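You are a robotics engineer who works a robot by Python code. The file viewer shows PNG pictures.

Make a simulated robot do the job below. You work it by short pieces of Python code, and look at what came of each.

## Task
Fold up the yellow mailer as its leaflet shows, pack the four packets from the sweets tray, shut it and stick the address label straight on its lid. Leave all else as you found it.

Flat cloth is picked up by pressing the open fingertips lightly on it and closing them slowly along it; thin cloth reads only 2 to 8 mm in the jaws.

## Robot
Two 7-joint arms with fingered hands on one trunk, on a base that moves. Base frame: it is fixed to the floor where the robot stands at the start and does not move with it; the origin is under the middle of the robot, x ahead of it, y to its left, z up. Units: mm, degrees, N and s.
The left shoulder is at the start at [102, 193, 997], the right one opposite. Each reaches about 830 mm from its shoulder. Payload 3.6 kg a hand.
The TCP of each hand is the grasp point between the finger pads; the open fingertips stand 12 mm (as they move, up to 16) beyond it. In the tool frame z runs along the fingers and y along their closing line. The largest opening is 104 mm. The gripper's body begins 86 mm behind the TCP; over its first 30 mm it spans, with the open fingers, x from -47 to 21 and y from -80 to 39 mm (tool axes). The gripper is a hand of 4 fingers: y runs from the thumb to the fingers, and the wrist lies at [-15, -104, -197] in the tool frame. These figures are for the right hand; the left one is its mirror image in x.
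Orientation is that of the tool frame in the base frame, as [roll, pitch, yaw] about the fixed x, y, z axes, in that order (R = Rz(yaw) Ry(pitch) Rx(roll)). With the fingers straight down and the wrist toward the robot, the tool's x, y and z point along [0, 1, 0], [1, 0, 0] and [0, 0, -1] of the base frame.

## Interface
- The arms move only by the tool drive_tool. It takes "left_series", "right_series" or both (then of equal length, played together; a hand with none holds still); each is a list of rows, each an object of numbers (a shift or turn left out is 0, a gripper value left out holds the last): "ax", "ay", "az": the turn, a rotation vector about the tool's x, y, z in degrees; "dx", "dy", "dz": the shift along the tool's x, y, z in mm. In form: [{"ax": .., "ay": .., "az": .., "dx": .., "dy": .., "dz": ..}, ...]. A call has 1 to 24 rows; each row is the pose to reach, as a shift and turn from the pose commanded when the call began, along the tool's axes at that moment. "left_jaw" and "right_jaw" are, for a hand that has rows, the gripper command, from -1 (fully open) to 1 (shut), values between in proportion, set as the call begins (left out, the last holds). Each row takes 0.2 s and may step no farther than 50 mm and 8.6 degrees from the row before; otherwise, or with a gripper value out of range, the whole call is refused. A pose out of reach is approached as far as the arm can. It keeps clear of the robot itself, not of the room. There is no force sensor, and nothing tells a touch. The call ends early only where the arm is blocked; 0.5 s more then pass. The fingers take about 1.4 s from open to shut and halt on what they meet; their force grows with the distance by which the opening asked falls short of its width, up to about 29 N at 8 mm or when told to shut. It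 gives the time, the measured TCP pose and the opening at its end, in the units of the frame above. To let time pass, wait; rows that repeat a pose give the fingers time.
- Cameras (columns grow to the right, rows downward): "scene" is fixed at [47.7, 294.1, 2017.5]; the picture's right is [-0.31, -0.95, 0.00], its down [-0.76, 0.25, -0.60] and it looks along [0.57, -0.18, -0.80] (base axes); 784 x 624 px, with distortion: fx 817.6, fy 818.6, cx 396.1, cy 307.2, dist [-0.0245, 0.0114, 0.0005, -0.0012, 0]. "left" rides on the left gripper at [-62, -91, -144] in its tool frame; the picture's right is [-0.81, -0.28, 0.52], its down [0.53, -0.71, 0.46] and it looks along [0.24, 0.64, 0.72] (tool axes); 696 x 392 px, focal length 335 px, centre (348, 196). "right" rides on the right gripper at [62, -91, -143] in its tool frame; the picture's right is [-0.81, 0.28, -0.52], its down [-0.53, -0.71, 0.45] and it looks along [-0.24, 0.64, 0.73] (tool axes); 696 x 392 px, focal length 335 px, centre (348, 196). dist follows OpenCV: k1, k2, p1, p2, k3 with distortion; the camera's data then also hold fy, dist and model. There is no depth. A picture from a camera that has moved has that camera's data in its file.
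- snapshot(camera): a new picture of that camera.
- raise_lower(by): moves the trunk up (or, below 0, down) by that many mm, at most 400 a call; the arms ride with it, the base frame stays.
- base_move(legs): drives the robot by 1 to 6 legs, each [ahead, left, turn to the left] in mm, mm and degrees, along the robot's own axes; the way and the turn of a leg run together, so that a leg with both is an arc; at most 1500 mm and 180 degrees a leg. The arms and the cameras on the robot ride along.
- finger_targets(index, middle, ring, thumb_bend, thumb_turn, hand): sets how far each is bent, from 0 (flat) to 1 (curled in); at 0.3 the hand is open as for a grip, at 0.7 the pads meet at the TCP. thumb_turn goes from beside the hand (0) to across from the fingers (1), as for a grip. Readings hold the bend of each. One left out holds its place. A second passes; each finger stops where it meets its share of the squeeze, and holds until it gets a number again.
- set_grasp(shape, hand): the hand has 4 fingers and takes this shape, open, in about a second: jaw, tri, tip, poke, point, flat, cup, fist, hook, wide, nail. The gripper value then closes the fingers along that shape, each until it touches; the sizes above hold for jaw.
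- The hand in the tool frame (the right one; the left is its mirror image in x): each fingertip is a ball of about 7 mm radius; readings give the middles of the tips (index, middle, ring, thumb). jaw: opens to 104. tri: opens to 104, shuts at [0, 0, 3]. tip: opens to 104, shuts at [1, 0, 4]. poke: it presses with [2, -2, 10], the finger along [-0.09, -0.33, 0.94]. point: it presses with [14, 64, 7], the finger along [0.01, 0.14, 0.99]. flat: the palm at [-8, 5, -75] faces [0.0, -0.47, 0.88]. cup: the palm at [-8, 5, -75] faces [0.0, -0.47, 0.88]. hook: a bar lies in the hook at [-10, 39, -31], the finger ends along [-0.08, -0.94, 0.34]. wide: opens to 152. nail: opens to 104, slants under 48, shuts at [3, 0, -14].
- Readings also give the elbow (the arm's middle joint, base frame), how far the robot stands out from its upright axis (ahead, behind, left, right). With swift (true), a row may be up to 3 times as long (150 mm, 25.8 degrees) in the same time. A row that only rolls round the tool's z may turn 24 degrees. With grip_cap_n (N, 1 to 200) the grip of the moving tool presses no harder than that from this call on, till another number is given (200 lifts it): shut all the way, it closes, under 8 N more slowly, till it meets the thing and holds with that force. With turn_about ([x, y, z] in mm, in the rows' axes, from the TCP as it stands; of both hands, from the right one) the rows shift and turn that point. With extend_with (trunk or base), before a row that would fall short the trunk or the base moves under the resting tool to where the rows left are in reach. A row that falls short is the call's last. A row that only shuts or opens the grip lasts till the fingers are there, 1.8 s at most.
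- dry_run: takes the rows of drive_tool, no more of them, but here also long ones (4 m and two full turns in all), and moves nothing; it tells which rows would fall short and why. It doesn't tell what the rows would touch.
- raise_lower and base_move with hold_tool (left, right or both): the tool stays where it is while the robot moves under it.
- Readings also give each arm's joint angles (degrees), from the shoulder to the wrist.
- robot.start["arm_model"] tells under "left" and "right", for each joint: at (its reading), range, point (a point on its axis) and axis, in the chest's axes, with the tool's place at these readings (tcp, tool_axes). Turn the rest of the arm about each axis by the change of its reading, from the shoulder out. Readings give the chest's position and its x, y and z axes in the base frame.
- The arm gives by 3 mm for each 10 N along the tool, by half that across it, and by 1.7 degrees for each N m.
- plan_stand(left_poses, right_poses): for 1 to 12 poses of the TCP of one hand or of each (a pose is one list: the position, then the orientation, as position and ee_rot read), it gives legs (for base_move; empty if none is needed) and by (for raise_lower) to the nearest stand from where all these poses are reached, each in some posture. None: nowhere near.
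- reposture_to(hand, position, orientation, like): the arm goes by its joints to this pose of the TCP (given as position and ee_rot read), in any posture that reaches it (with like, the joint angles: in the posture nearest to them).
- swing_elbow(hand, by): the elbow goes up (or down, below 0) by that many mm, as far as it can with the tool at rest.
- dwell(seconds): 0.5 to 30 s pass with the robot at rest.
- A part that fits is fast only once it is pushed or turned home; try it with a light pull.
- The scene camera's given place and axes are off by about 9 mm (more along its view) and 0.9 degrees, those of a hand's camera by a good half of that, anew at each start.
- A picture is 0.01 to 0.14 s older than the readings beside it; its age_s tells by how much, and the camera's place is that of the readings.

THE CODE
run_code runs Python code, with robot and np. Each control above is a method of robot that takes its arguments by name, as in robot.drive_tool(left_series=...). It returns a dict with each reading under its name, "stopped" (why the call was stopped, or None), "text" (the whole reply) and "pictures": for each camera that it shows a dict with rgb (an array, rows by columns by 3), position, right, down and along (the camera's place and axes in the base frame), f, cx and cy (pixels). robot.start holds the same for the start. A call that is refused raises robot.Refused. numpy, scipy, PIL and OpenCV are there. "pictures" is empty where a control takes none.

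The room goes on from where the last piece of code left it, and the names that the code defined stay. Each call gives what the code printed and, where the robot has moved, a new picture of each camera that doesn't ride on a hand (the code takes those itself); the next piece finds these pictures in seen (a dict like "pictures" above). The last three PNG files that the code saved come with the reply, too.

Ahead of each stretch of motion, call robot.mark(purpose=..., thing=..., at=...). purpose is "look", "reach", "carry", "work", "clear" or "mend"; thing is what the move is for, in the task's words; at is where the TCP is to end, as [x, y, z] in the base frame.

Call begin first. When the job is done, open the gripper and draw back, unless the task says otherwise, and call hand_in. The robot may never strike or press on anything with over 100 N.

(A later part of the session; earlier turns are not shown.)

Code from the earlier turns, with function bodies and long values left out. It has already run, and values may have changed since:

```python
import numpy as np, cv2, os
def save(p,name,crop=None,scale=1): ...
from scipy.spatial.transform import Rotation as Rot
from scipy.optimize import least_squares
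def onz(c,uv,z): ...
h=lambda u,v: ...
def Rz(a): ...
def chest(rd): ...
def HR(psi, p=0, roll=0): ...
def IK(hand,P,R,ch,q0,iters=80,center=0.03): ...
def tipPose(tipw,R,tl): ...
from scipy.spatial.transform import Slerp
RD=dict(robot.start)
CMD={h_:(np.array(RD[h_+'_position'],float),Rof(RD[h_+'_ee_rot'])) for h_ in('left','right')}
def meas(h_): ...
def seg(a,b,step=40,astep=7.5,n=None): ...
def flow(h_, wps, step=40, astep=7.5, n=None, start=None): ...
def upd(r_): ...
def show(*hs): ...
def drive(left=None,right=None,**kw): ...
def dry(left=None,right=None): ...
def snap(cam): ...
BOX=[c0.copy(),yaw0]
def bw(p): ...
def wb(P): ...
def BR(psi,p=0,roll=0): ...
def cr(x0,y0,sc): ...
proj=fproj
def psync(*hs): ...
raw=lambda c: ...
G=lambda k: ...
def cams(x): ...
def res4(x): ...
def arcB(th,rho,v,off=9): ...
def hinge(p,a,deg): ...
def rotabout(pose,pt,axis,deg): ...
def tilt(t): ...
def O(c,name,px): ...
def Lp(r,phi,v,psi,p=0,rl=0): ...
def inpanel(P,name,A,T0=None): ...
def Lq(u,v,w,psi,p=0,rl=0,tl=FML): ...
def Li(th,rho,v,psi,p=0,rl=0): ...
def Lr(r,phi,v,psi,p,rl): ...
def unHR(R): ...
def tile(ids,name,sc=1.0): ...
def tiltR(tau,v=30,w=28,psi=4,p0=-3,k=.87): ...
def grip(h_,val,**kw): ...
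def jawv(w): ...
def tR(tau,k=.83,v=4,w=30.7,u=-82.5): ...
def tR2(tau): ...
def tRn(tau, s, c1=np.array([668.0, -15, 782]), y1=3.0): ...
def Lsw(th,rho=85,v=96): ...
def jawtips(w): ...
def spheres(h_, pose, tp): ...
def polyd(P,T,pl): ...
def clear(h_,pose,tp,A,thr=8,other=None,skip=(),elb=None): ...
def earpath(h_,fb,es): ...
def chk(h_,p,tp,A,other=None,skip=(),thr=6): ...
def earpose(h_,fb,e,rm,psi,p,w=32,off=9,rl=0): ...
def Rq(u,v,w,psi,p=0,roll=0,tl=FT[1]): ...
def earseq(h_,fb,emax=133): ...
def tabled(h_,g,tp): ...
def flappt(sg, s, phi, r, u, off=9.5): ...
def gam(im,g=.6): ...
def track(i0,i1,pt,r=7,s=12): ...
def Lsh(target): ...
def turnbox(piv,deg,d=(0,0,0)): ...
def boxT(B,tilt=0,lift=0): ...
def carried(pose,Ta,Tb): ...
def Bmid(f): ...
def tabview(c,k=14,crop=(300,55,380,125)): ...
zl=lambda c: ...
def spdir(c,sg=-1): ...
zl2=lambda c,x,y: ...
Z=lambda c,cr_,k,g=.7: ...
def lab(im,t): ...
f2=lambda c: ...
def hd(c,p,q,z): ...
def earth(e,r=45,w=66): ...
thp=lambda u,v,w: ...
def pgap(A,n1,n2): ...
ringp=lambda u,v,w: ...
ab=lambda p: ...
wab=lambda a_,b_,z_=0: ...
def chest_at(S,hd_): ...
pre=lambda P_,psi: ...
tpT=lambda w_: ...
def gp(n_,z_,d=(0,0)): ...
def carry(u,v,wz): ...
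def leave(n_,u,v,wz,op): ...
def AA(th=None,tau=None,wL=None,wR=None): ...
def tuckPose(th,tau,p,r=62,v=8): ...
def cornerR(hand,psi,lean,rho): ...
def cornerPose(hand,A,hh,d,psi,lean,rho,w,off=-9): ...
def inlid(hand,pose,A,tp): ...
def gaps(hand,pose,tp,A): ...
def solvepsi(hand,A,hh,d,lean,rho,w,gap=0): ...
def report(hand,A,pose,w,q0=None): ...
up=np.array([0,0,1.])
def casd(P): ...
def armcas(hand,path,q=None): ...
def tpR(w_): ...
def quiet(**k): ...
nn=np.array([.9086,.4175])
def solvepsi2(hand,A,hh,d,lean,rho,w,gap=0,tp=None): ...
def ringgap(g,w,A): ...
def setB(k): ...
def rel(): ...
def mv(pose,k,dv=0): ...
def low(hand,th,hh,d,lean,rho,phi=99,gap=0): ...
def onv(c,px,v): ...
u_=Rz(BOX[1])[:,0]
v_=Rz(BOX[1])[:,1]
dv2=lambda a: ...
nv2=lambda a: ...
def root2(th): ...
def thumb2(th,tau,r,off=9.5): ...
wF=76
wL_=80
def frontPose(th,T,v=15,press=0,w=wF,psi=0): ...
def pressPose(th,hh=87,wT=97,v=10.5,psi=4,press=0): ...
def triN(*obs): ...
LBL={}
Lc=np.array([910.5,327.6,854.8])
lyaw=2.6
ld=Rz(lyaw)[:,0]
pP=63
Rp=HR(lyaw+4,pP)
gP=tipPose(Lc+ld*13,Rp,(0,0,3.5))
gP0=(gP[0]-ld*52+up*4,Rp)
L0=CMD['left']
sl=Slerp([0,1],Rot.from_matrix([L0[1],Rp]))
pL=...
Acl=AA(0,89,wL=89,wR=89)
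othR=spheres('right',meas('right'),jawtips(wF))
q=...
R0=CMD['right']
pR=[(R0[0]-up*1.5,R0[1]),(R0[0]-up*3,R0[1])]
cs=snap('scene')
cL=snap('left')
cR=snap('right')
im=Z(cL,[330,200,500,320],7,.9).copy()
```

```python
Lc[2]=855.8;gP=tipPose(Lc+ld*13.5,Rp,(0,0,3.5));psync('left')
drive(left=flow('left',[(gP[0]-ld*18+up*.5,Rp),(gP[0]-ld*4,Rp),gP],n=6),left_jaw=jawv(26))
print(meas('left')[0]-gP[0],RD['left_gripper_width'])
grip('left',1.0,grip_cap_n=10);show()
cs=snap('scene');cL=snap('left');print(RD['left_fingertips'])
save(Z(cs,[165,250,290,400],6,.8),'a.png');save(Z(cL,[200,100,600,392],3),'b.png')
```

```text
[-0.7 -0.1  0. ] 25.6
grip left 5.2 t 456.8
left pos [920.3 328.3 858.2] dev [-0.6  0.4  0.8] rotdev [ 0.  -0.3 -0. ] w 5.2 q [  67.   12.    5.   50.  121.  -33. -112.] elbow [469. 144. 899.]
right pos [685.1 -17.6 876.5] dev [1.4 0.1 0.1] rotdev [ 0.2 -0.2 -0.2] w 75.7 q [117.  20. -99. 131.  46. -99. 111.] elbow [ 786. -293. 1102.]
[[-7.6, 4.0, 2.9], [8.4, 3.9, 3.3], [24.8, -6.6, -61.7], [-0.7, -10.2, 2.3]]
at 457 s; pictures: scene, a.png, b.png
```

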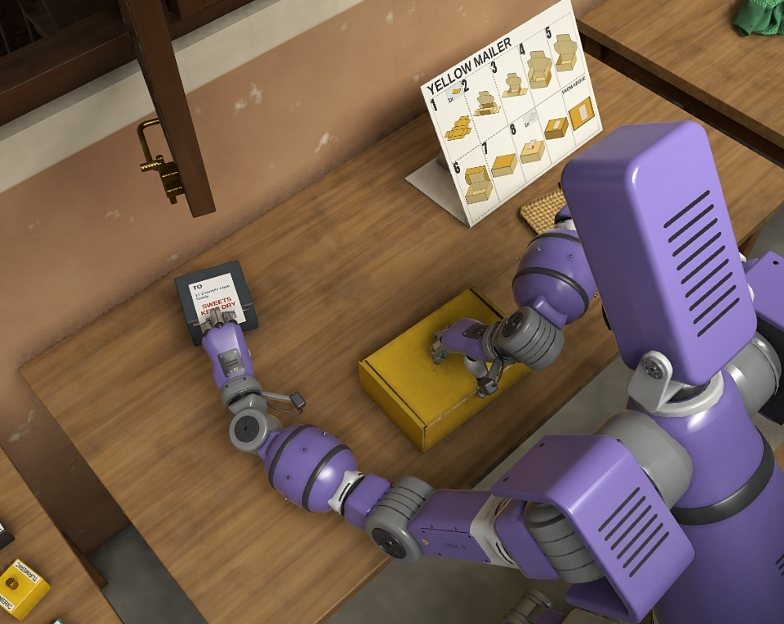

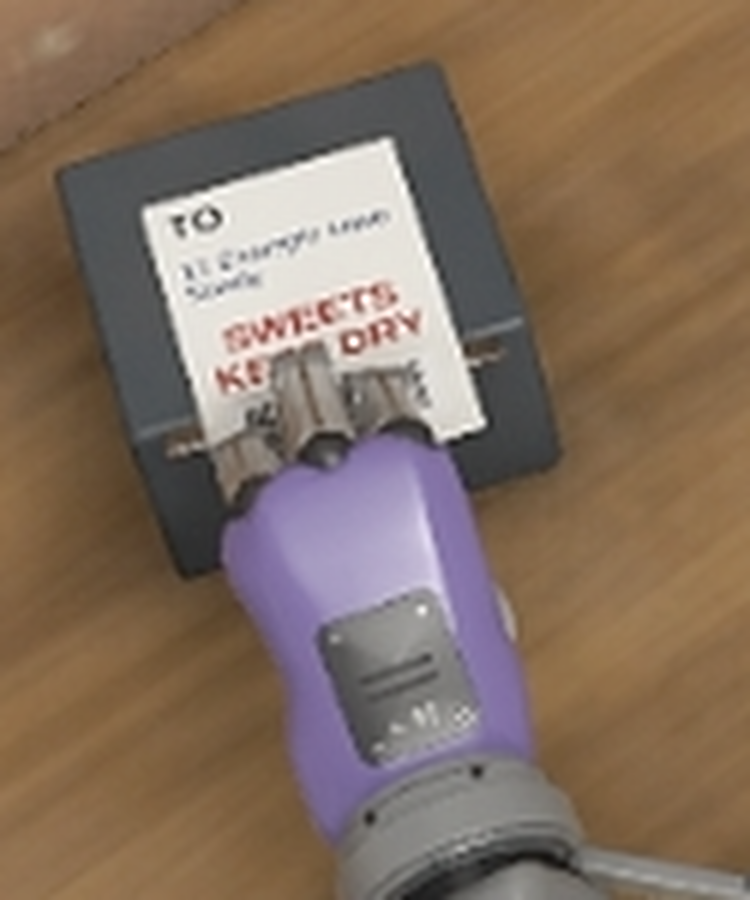

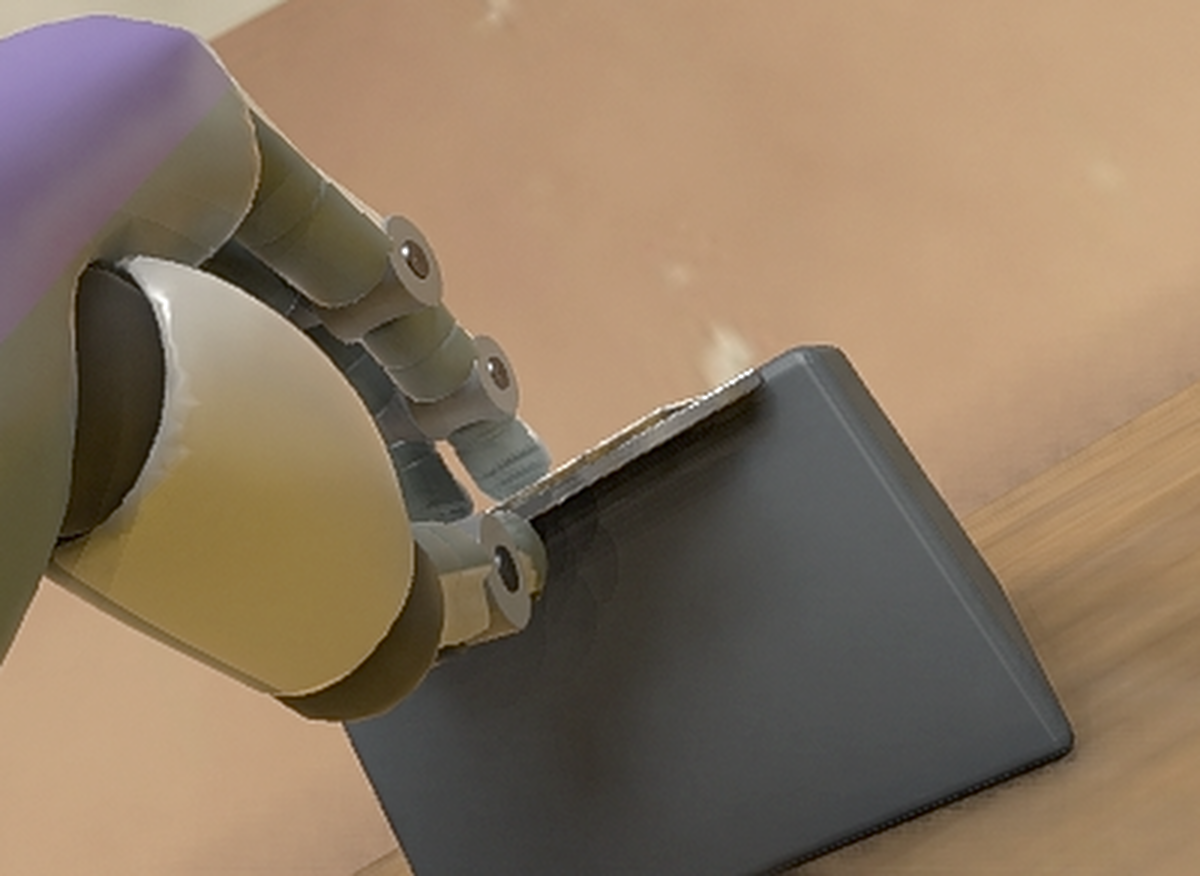

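```python
psync('left');L0=CMD['left']
robot.mark(purpose='carry',thing='address label, off its dispenser',at=(L0[0]+up*32-ld*10).round().tolist())
drive(left=[(L0[0]+up*z-ld*x,L0[1]) for z,x in((4,1),(11,3),(21,6),(32,10))]);show()
cs=snap('scene');cL=snap('left');print(RD['left_fingertips'])
save(Z(cs,[165,250,290,400],6,.8),'a.png');save(Z(cL,[200,100,600,392],3),'b.png')
```

```text
left pos [913.2 326.4 891.5] dev [ 2.9 -1.4  1.3] rotdev [ 0.  -0.3 -0. ] w 2.5 q [  64.   17.   -2.   61.  120.  -25. -102.] elbow [445. 160. 894.]
right pos [685.  -17.5 876.1] dev [ 1.3  0.2 -0.3] rotdev [ 0.4 -0.3 -0.1] w 75.7 q [117.  20. -99. 131.  46. -99. 111.] elbow [ 786. -292. 1101.]
[[-7.8, 3.3, 3.7], [10.2, 2.5, 2.9], [25.4, -4.5, -66.0], [-1.1, -9.1, 0.4]]
at 458 s; pictures: scene, a.png, b.png
```

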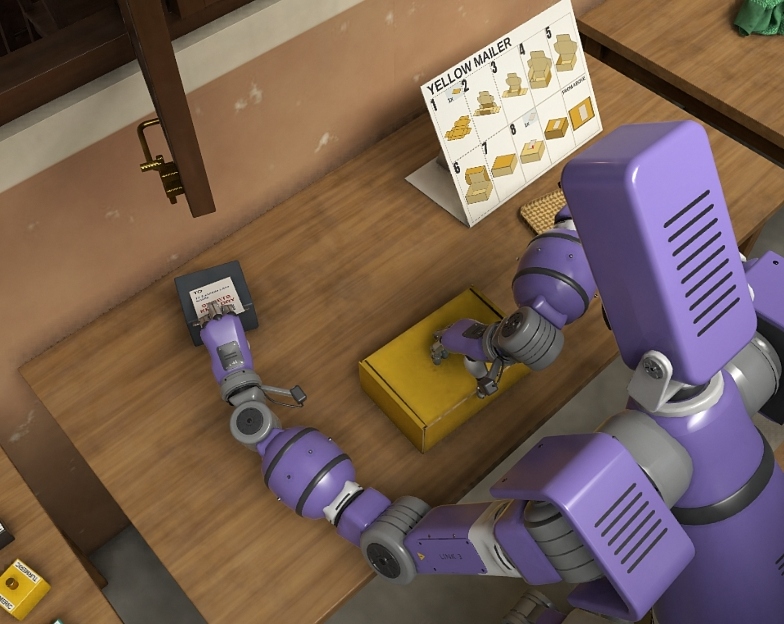

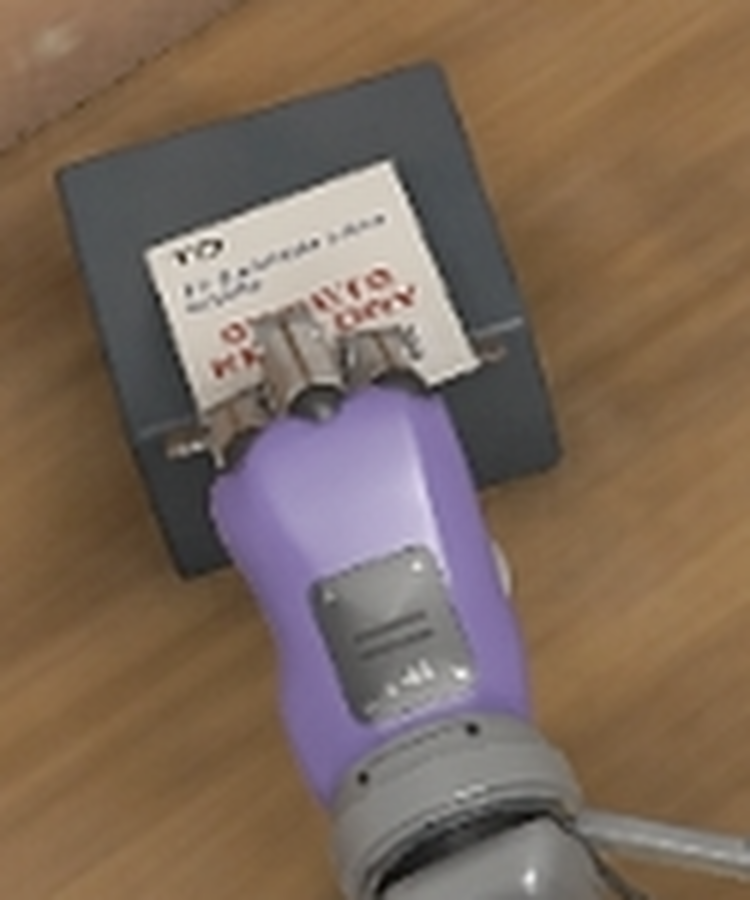

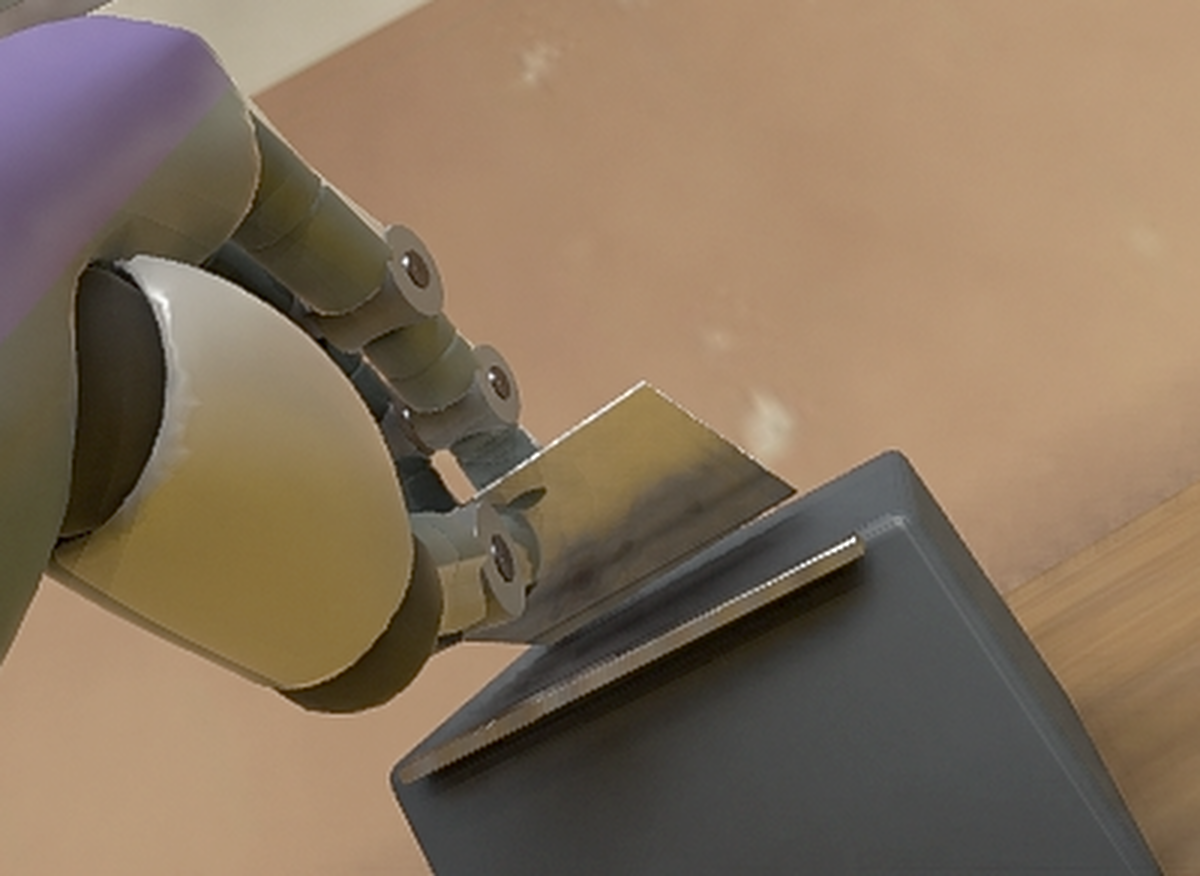

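```python
psync();L0=CMD['left'];R0=CMD['right']
gHov=(bw((-52,-19,168)),BR(4,80));sl=Slerp([0,1],Rot.from_matrix([L0[1],gHov[1]]))
pL=flow('left',[(L0[0]+up*45-ld*22,sl(.15).as_matrix()),(np.array([825,240,968.]),sl(.45).as_matrix()),(bw((-40,95,186)),sl(.8).as_matrix()),gHov],step=36)
gW=(bw((62,-30,205)),BR(12,0))
pR=flow('right',[(R0[0]+up*14,R0[1]),(bw((-25,5,160)),BR(7,0)),(bw((30,-20,200)),BR(10,0)),gW],step=30)
pR=pR+[pR[-1]]*(len(pL)-len(pR))
tpL=np.array([[7.8,3.3,3.7],[-10,2.5,2.9],[-25,-4.5,-66],[1,-9,.4]])
for i,(g,r) in enumerate(zip(pL,pR)):
    far=g[0]+g[1]@np.array([0,-26,102]);print(np.round(wb(g[0])),'far end',np.round(wb(far)),clear('left',g,tpL,Acl,thr=12,other=spheres('right',r,jawtips(max(2,76-13*i)))),'R',np.round(wb(r[0])))
t=dry(left=pL,right=pR)
```

```text
[276. 258. 146.] far end [355. 240.  79.] [] R [-46.  17. 124.]
[258. 259. 164.] far end [340. 244.  99.] [] R [-32.   9. 151.]
[230. 243. 177.] far end [314. 230. 115.] [] R [-14.  -0. 172.]
[197. 219. 185.] far end [283. 208. 125.] [] R [  8. -11. 190.]
[166. 200. 187.] far end [254. 192. 129.] [] R [ 34. -21. 201.]
[132. 186. 187.] far end [221. 179. 130.] [] R [ 62. -30. 205.]
[ 95. 174. 187.] far end [185. 168. 132.] [] R [ 62. -30. 205.]
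[ 58. 162. 187.] far end [148. 157. 133.] [] R [ 62. -30. 205.]
[ 23. 149. 187.] far end [114. 145. 134.] [] R [ 62. -30. 205.]
[ -7. 132. 186.] far end [ 84. 131. 135.] [] R [ 62. -30. 205.]
[-30. 112. 186.] far end [ 62. 112. 136.] [] R [ 62. -30. 205.]
[-43.  85. 186.] far end [ 50.  87. 137.] [] R [ 62. -30. 205.]
[-51.  54. 182.] far end [ 43.  57. 135.] [] R [ 62. -30. 205.]
[-54.  19. 175.] far end [ 41.  24. 130.] [] R [ 62. -30. 205.]
[-52. -19. 168.] far end [ 44. -12. 125.] [] R [ 62. -30. 205.]
every row is in reach
left fingertips at the last pose, as now bent (base frame): [[702.0, -58.0, 951.0], [694.0, -41.0, 951.0], [626.0, -58.0, 956.0], [695.0, -53.0, 940.0]]
right fingertips at the last pose, as now bent (base frame): [[837.0, 9.0, 982.0], [847.0, -5.0, 982.0], [856.0, -19.0, 985.0], [765.0, -47.0, 983.0]]
at 458 s; pictures: scene
```

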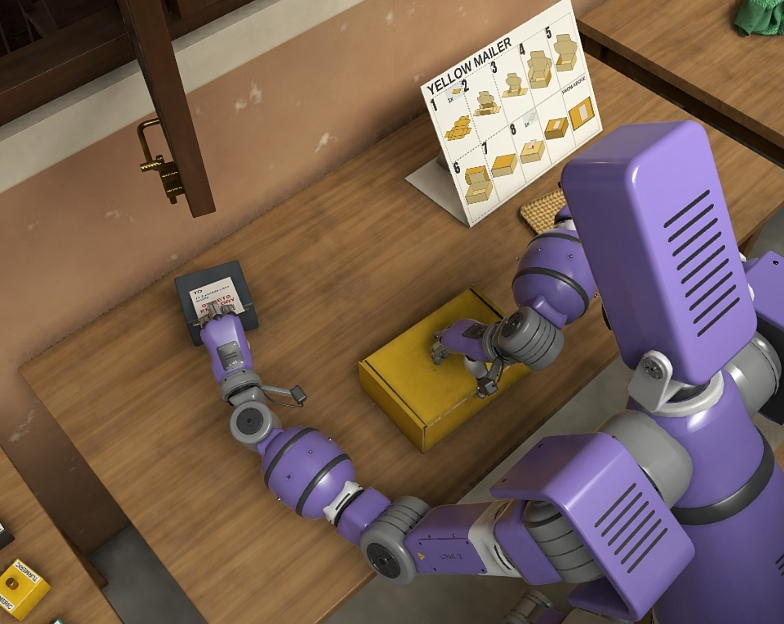

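```python
gW=(bw((22,-72,222)),BR(14,0))
pR=flow('right',[(R0[0]+up*14,R0[1]),(bw((-28,-2,160)),BR(8,0)),(bw((4,-44,205)),BR(12,0)),gW],step=28)
print(clear('left',gHov,tpL,Acl,thr=25,other=spheres('right',gW,jawtips(2))))
t=dry(left=pL,right=pR)
if 'every row' in t:
    robot.mark(purpose='carry',thing='address label, to the lid of the mailer',at=bw((-46,-19,110)).round().tolist())
    drive(left=pL,right=pR,right_jaw=1.0);show()
    cs=snap('scene');cL=snap('left');cR=snap('right');print(RD['left_fingertips'],RD['right_fingertips'])
    save(Z(cs,[340,260,580,470],4.5,.8),'a.png');save(Z(cL,[0,0,696,392],2),'b.png');save(Z(cR,[0,0,696,392],2),'c.png')
```

```text
[]
every row is in reach
left fingertips at the last pose, as now bent (base frame): [[702.0, -58.0, 951.0], [694.0, -41.0, 951.0], [626.0, -58.0, 956.0], [695.0, -53.0, 940.0]]
right fingertips at the last pose, as now bent (base frame): [[815.0, -44.0, 999.0], [825.0, -58.0, 999.0], [834.0, -71.0, 1002.0], [744.0, -102.0, 1000.0]]
left pos [694.7 -52.4 948.5] dev [-1.4  0.6 -0.5] rotdev [-0.1  0.   0.2] w 2.1 q [ 12.   7. -50. 124.  58.  45. -86.] elbow [232. -21. 829.]
right pos [782.1 -75.7 999. ] dev [-2.3 -0.8 -4. ] rotdev [-0.1  0.  -0.1] w 0.0 q [129.  44. -84. 129.  66. -86.  75.] elbow [ 781. -424. 1168.]
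[[-9.0, 2.4, 3.3], [9.9, 2.7, 2.4], [24.9, -4.0, -66.4], [-0.8, -8.8, 1.0]] [[6.0, 2.7, 3.4], [-9.7, 1.1, 3.2], [-27.7, 3.3, 0.2], [-1.9, -1.7, 0.1]]
at 462 s; pictures: scene, a.png, b.png, c.png
```

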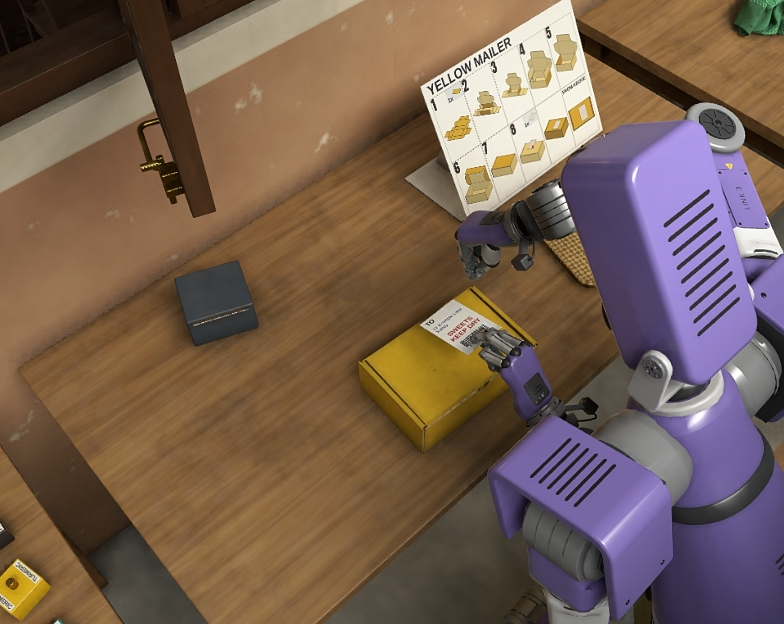

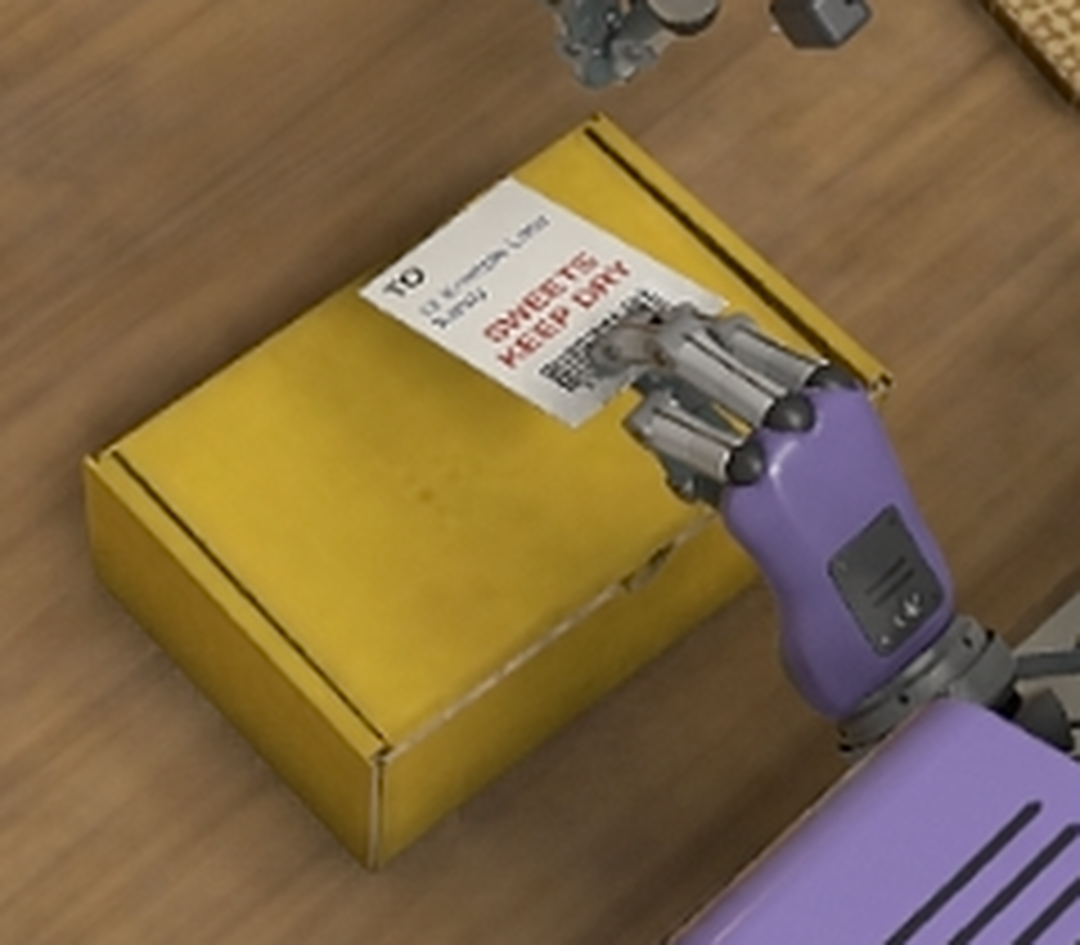

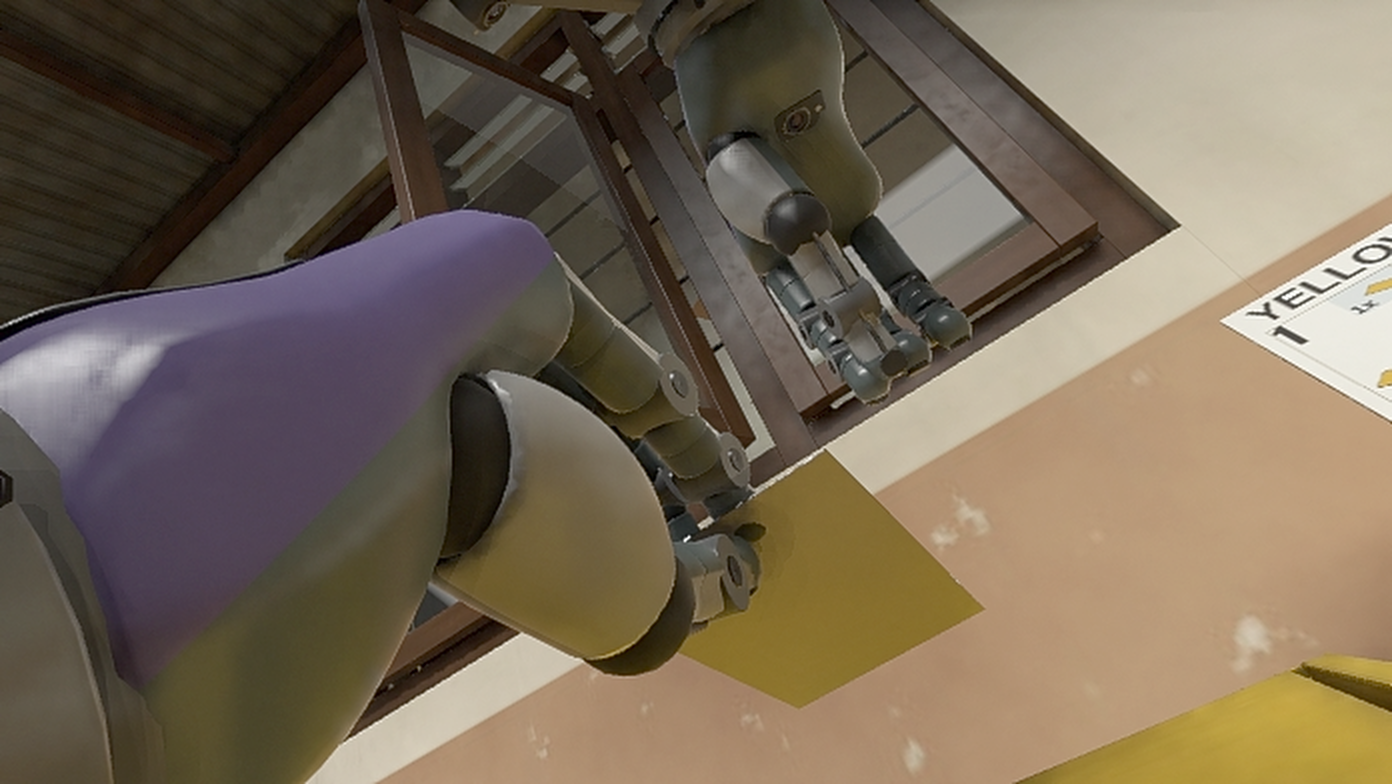

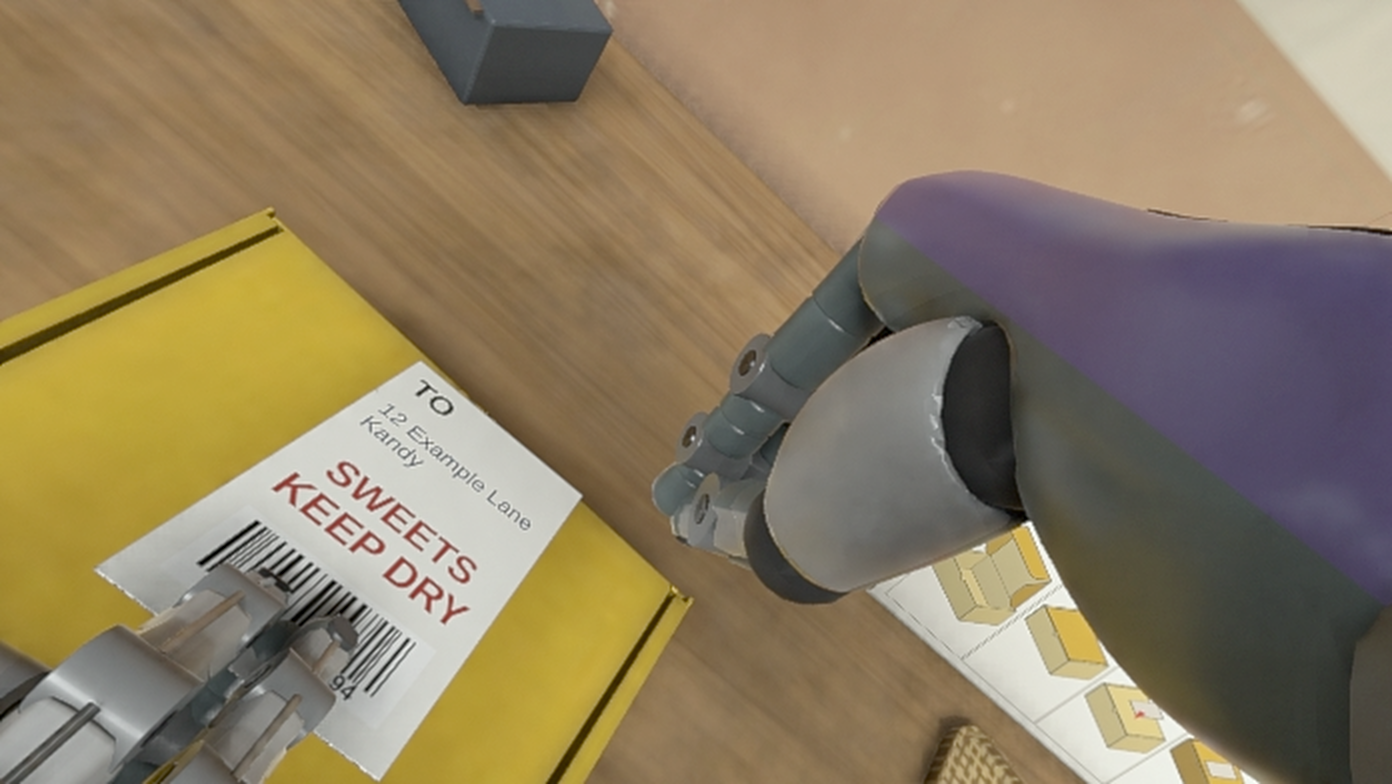

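```python
a_=cr(340,260,4.5)
def subpix(c,px,win=4):
    g=cv2.cvtColor(c['rgb'],cv2.COLOR_RGB2GRAY).astype(np.float32);p=np.array([[px]],np.float32)
    return np.array(px)
LW,LH=77.2,114.
LP={'BL':(LH/2,LW/2),'BR':(LH/2,-LW/2),'FL':(-LH/2,LW/2),'FR':(-LH/2,-LW/2)}
def fitlab(obs,x0,wts=None,scale=False):
    def unpack(x): return x[:3],Rot.from_euler('xyz',x[3:6],degrees=True).as_matrix()
    def rs(x):
        P,R=unpack(x);s=x[6] if scale else 1
        return np.concatenate([(proj(c,P+R@np.array([LP[n][0]*s,LP[n][1]*s,0]))[0]-px)*(wts or{}).get(c['cam'],1) for c,n,px in obs])
    so=least_squares(rs,np.r_[x0,1] if scale else x0);P,R=unpack(so.x);Rb=Rz(BOX[1]).T@R
    print('centre',np.round(wb(P),1),'roll,pitch,yaw',Rot.from_matrix(Rb).as_euler('xyz',degrees=True).round(1),'res',np.hypot(*so.fun.reshape(-1,2).T).round(1),so.x[6:]);return P,R
oS=[(cs,'BL',a_(357,289)),(cs,'BR',a_(513,176)),(cs,'FL',a_(574,428)),(cs,'FR',a_(730,305))]
oR=[(cR,'BL',h(420,361)),(cR,'BR',h(583,495)),(cR,'FL',h(94,571)),(cR,'FR',h(379,781))]
oL=[(cL,'FR',h(826,447)),(cL,'BR',h(986,608)),(cL,'BL',h(800,709))]
x0=np.r_[bw((0,-19,150)),0,15,22]
Pl,Rl=fitlab(oS+oR+oL,x0);fitlab(oS+oR+oL,x0,scale=True);fitlab(oR,x0);fitlab(oS+oR,x0);fitlab(oR+oL,x0)
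save(Z(cs,[350,275,550,460],5.5,.8),'a.png');save(Z(cR,[100,85,170,140],12),'b.png');save(Z(cR,[300,270,370,325],12),'c.png')
```

```text
centre [ -6.9 -16.6 150.1] roll,pitch,yaw [-2.4 17.4  1.5] res [1.  0.7 0.8 1.1 0.9 1.2 3.3 0.2 2.6 1.7 1.3] []
centre [ -7.5 -16.7 150.4] roll,pitch,yaw [-2.3 17.4  1.6] res [1.7 0.3 0.7 0.9 0.6 0.7 1.7 0.7 1.9 1.3 0.6] [1.]
centre [ -6.4 -16.6 147. ] roll,pitch,yaw [-2.  16.7  1.8] res [0.3 0.3 0.1 0.1] []
centre [ -6.5 -16.8 147.7] roll,pitch,yaw [-1.6 16.9  1.9] res [1.1 0.6 1.2 0.4 0.5 0.5 0.5 0.5] []
centre [ -7.  -16.6 150.1] roll,pitch,yaw [-2.6 17.4  1.6] res [0.7 1.3 3.1 0.3 2.6 1.7 1.5] []
at 462 s; pictures: a.png, b.png, c.png
```

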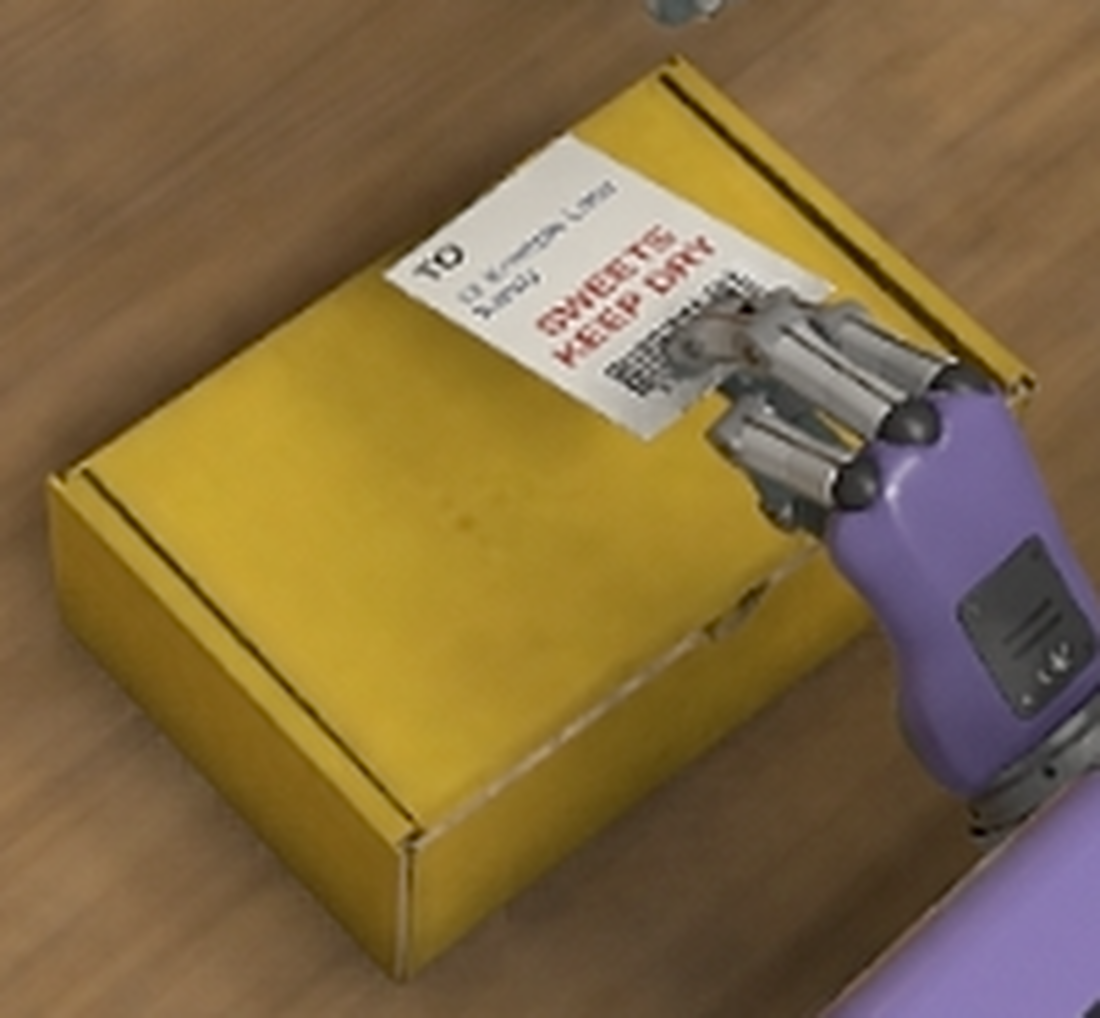

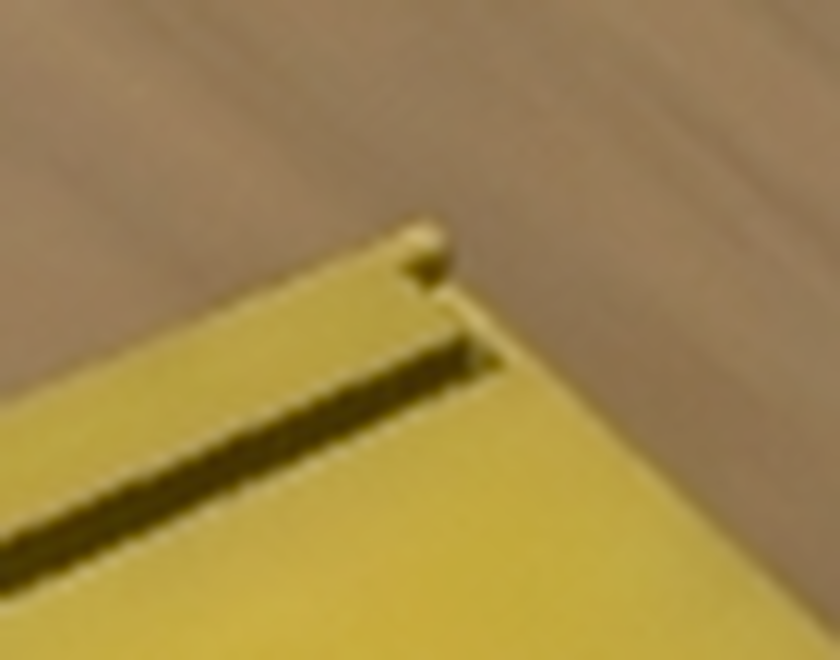

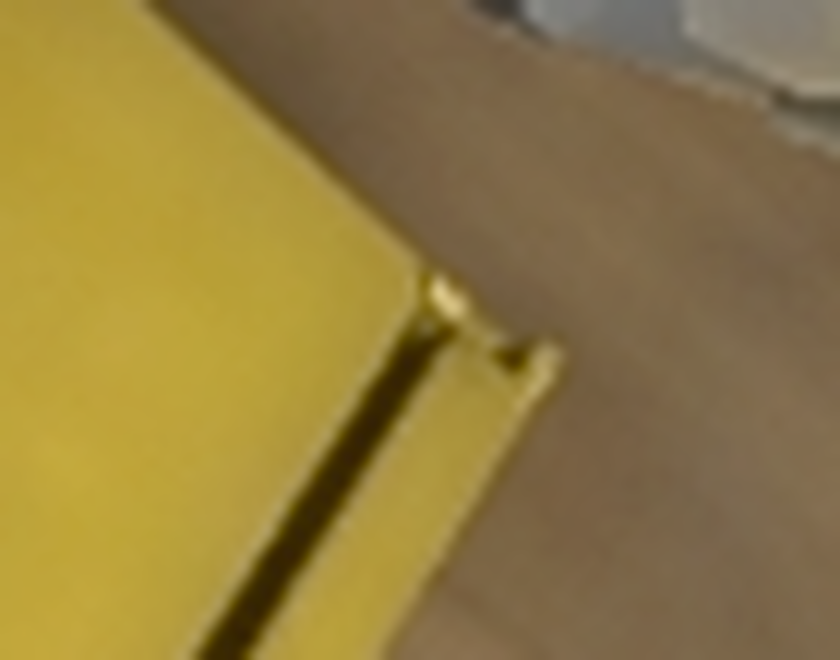

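```python
a_=cr(350,275,5.5);b_=cr(100,85,12);c_=cr(300,270,12)
XBL,r1=triN((cs,a_(48,477)),(cR,b_(425,218)));XBR,r2=triN((cs,a_(680,58)),(cR,c_(565,348)));print(wb(XBL),r1,wb(XBR),r2)
for z in(864,866):
    Sx={n:wb(onz(cs,a_(*p),z)) for n,p in{'BL':(48,477),'BR':(680,58),'FL':(404,851),'FR':(1036,383)}.items()}
    print(z,'scene',{n:v[:2].round(1).tolist() for n,v in Sx.items()})
    print('   R',wb(onz(cR,b_(425,218),z))[:2].round(1),wb(onz(cR,c_(565,348),z))[:2].round(1),'left slot',wb(onz(cR,b_(505,372),z))[:2].round(1),wb(onz(cR,h(0,366),z))[:2].round(1),'right slot',wb(onz(cR,c_(412,310),z))[:2].round(1),wb(onz(cR,h(546,783),z))[:2].round(1))
Pm,Rm=meas('left');print('label in tool',Rm.T@(Pl-Pm),Rot.from_matrix(Rm.T@Rl).as_rotvec(degrees=True))
for n in LP: print(n,np.round(wb(Pl+Rl@np.array([*LP[n],0])),1))
```

```text
[ 79.3 126.4  83.8] [0.3, 0.6] [  74.5 -126.7   85.9] [0.9, 1.7]
864 scene {'BL': [80.2, 126.0], 'BR': [74.3, -127.6], 'FL': [-83.1, 126.4], 'FR': [-86.8, -125.2]}
   R [ 79.2 126.8] [  78.  -128.4] left slot [ 74.4 114. ] [-30.4 113.3] right slot [  71.5 -116.3] [ -19.7 -115.7]
866 scene {'BL': [79.2, 126.8], 'BR': [73.3, -126.4], 'FL': [-83.8, 127.1], 'FR': [-87.6, -124.1]}
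   R [ 78.1 125.6] [  76.8 -127.7] left slot [ 73.3 112.9] [-30.8 112.2] right slot [  70.3 -115.6] [ -20.2 -115.1]
label in tool [-2.  -9.  48.4] [-63.9 -64.8 -75.6]
BL [ 45.9  23.4 131.5]
BR [ 48.9 -53.6 134.6]
FL [-62.8  20.5 165.6]
FR [-59.8 -56.6 168.7]
at 462 s; pictures: none, as the robot has not moved
```

```python
BOX[0]=bw((-3.8,0,0));BOX[1]-=0.5;u_=Rz(BOX[1])[:,0];v_=Rz(BOX[1])[:,1]
Pl2,Rl2=fitlab(oS+oR+oL,x0,wts={'left':.4})
Pm,Rm=meas('left');inP,inR=Rm.T@(Pl2-Pm),Rm.T@Rl2
uE,vE,wLid=57.8,-19,84.5
def handFor(dz,slope=18.5,dyaw=0,du=0,dv=0):
    R=Rz(BOX[1]+dyaw)@Rot.from_euler('y',slope,degrees=True).as_matrix();C=bw((uE+du,vE+dv,wLid+dz))-R[:,0]*LH/2
    Rh=R@inR.T;return (C-Rh@inP,Rh)
g4=handFor(4);g0=handFor(0);print(np.round(wb(g0[0]),1),unHR(g0[1]),clear('left',g0,tpL,AA(0,89,wL=89,wR=89),thr=14))
N,C,Rr=spheres('left',g0,tpL);print('table',[(n,round(c[2]-r-780),round(c[:2]@nn-496.9)) for n,c,r in zip(N,C,Rr) if n in('cam','wrist','flange')])
tpRs=np.array(RD['right_fingertips']);tipm=(tpRs[0]+tpRs[1])/2
def rPress(u,v,hgt,psi=6): return tipPose(bw((u,v,wLid+7+hgt)),BR(psi,0),tipm)
psync();pL=flow('left',[handFor(16),g4],n=5);gR=rPress(47,vE,26)
pR=flow('right',[(bw((44,-34,160)),BR(8,0)),gR],n=6)
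print(clear('right',rPress(47,vE,0),tpRs,AA(0,89),thr=-1,other=spheres('left',g0,tpL)))
t=dry(left=pL,right=pR)
if 'every row' in t:
    drive(left=pL,right=pR);show()
    cs=snap('scene');cL=snap('left');cR=snap('right');print(RD['left_fingertips'],RD['right_fingertips'])
    save(Z(cs,[350,275,550,460],5.5,.8),'a.png');save(Z(cL,[0,0,696,392],2),'b.png');save(Z(cR,[0,0,696,392],2),'c.png')
```

```text
centre [ -2.8 -16.8 149.2] roll,pitch,yaw [-2.2 17.2  2.2] res [1.1 0.6 1.  0.9 0.5 1.1 1.7 0.7 1.9 0.9 0.8] []
[-42.1 -18.9 121.9] (np.float64(12.8), np.float64(78.5), np.float64(10.5)) ['F:thenar 5', 'lid:thumb 8', 'tuck:thenar 9']
table [('flange', 61, -31), ('flange', 49, -50), ('flange', 36, -68), ('wrist', 4, -94), ('cam', 37, -40)]
['lid:indextip -3']
every row is in reach
left fingertips at the last pose, as now bent (base frame): [[709.0, -57.0, 908.0], [701.0, -40.0, 909.0], [632.0, -53.0, 917.0], [702.0, -51.0, 899.0]]
right fingertips at the last pose, as now bent (base frame): [[781.0, -10.0, 902.0], [787.0, -25.0, 903.0], [797.0, -40.0, 906.0], [781.0, -18.0, 905.0]]
left pos [702.9 -48.9 907.8] dev [1.5 1.5 0.9] rotdev [-0.2  0.1 -0. ] w 1.4 q [ 14.  11. -49. 118.  57.  46. -79.] elbow [236.  -1. 830.]
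right pos [783.3 -18.1 905.1] dev [ 1.3 -0.6  3.3] rotdev [ 0.2  0.  -0. ] w 0.0 q [119.  31. -94. 121.  49. -86.  90.] elbow [ 793. -352. 1120.]
[[-8.7, 2.8, 2.7], [8.7, 2.2, 3.2], [24.9, -4.0, -66.4], [-0.9, -9.3, 2.3]] [[6.0, 2.7, 3.4], [-9.7, 1.1, 3.2], [-27.7, 3.3, 0.2], [-1.9, -1.7, 0.1]]
at 464 s; pictures: scene, a.png, b.png, c.png
```

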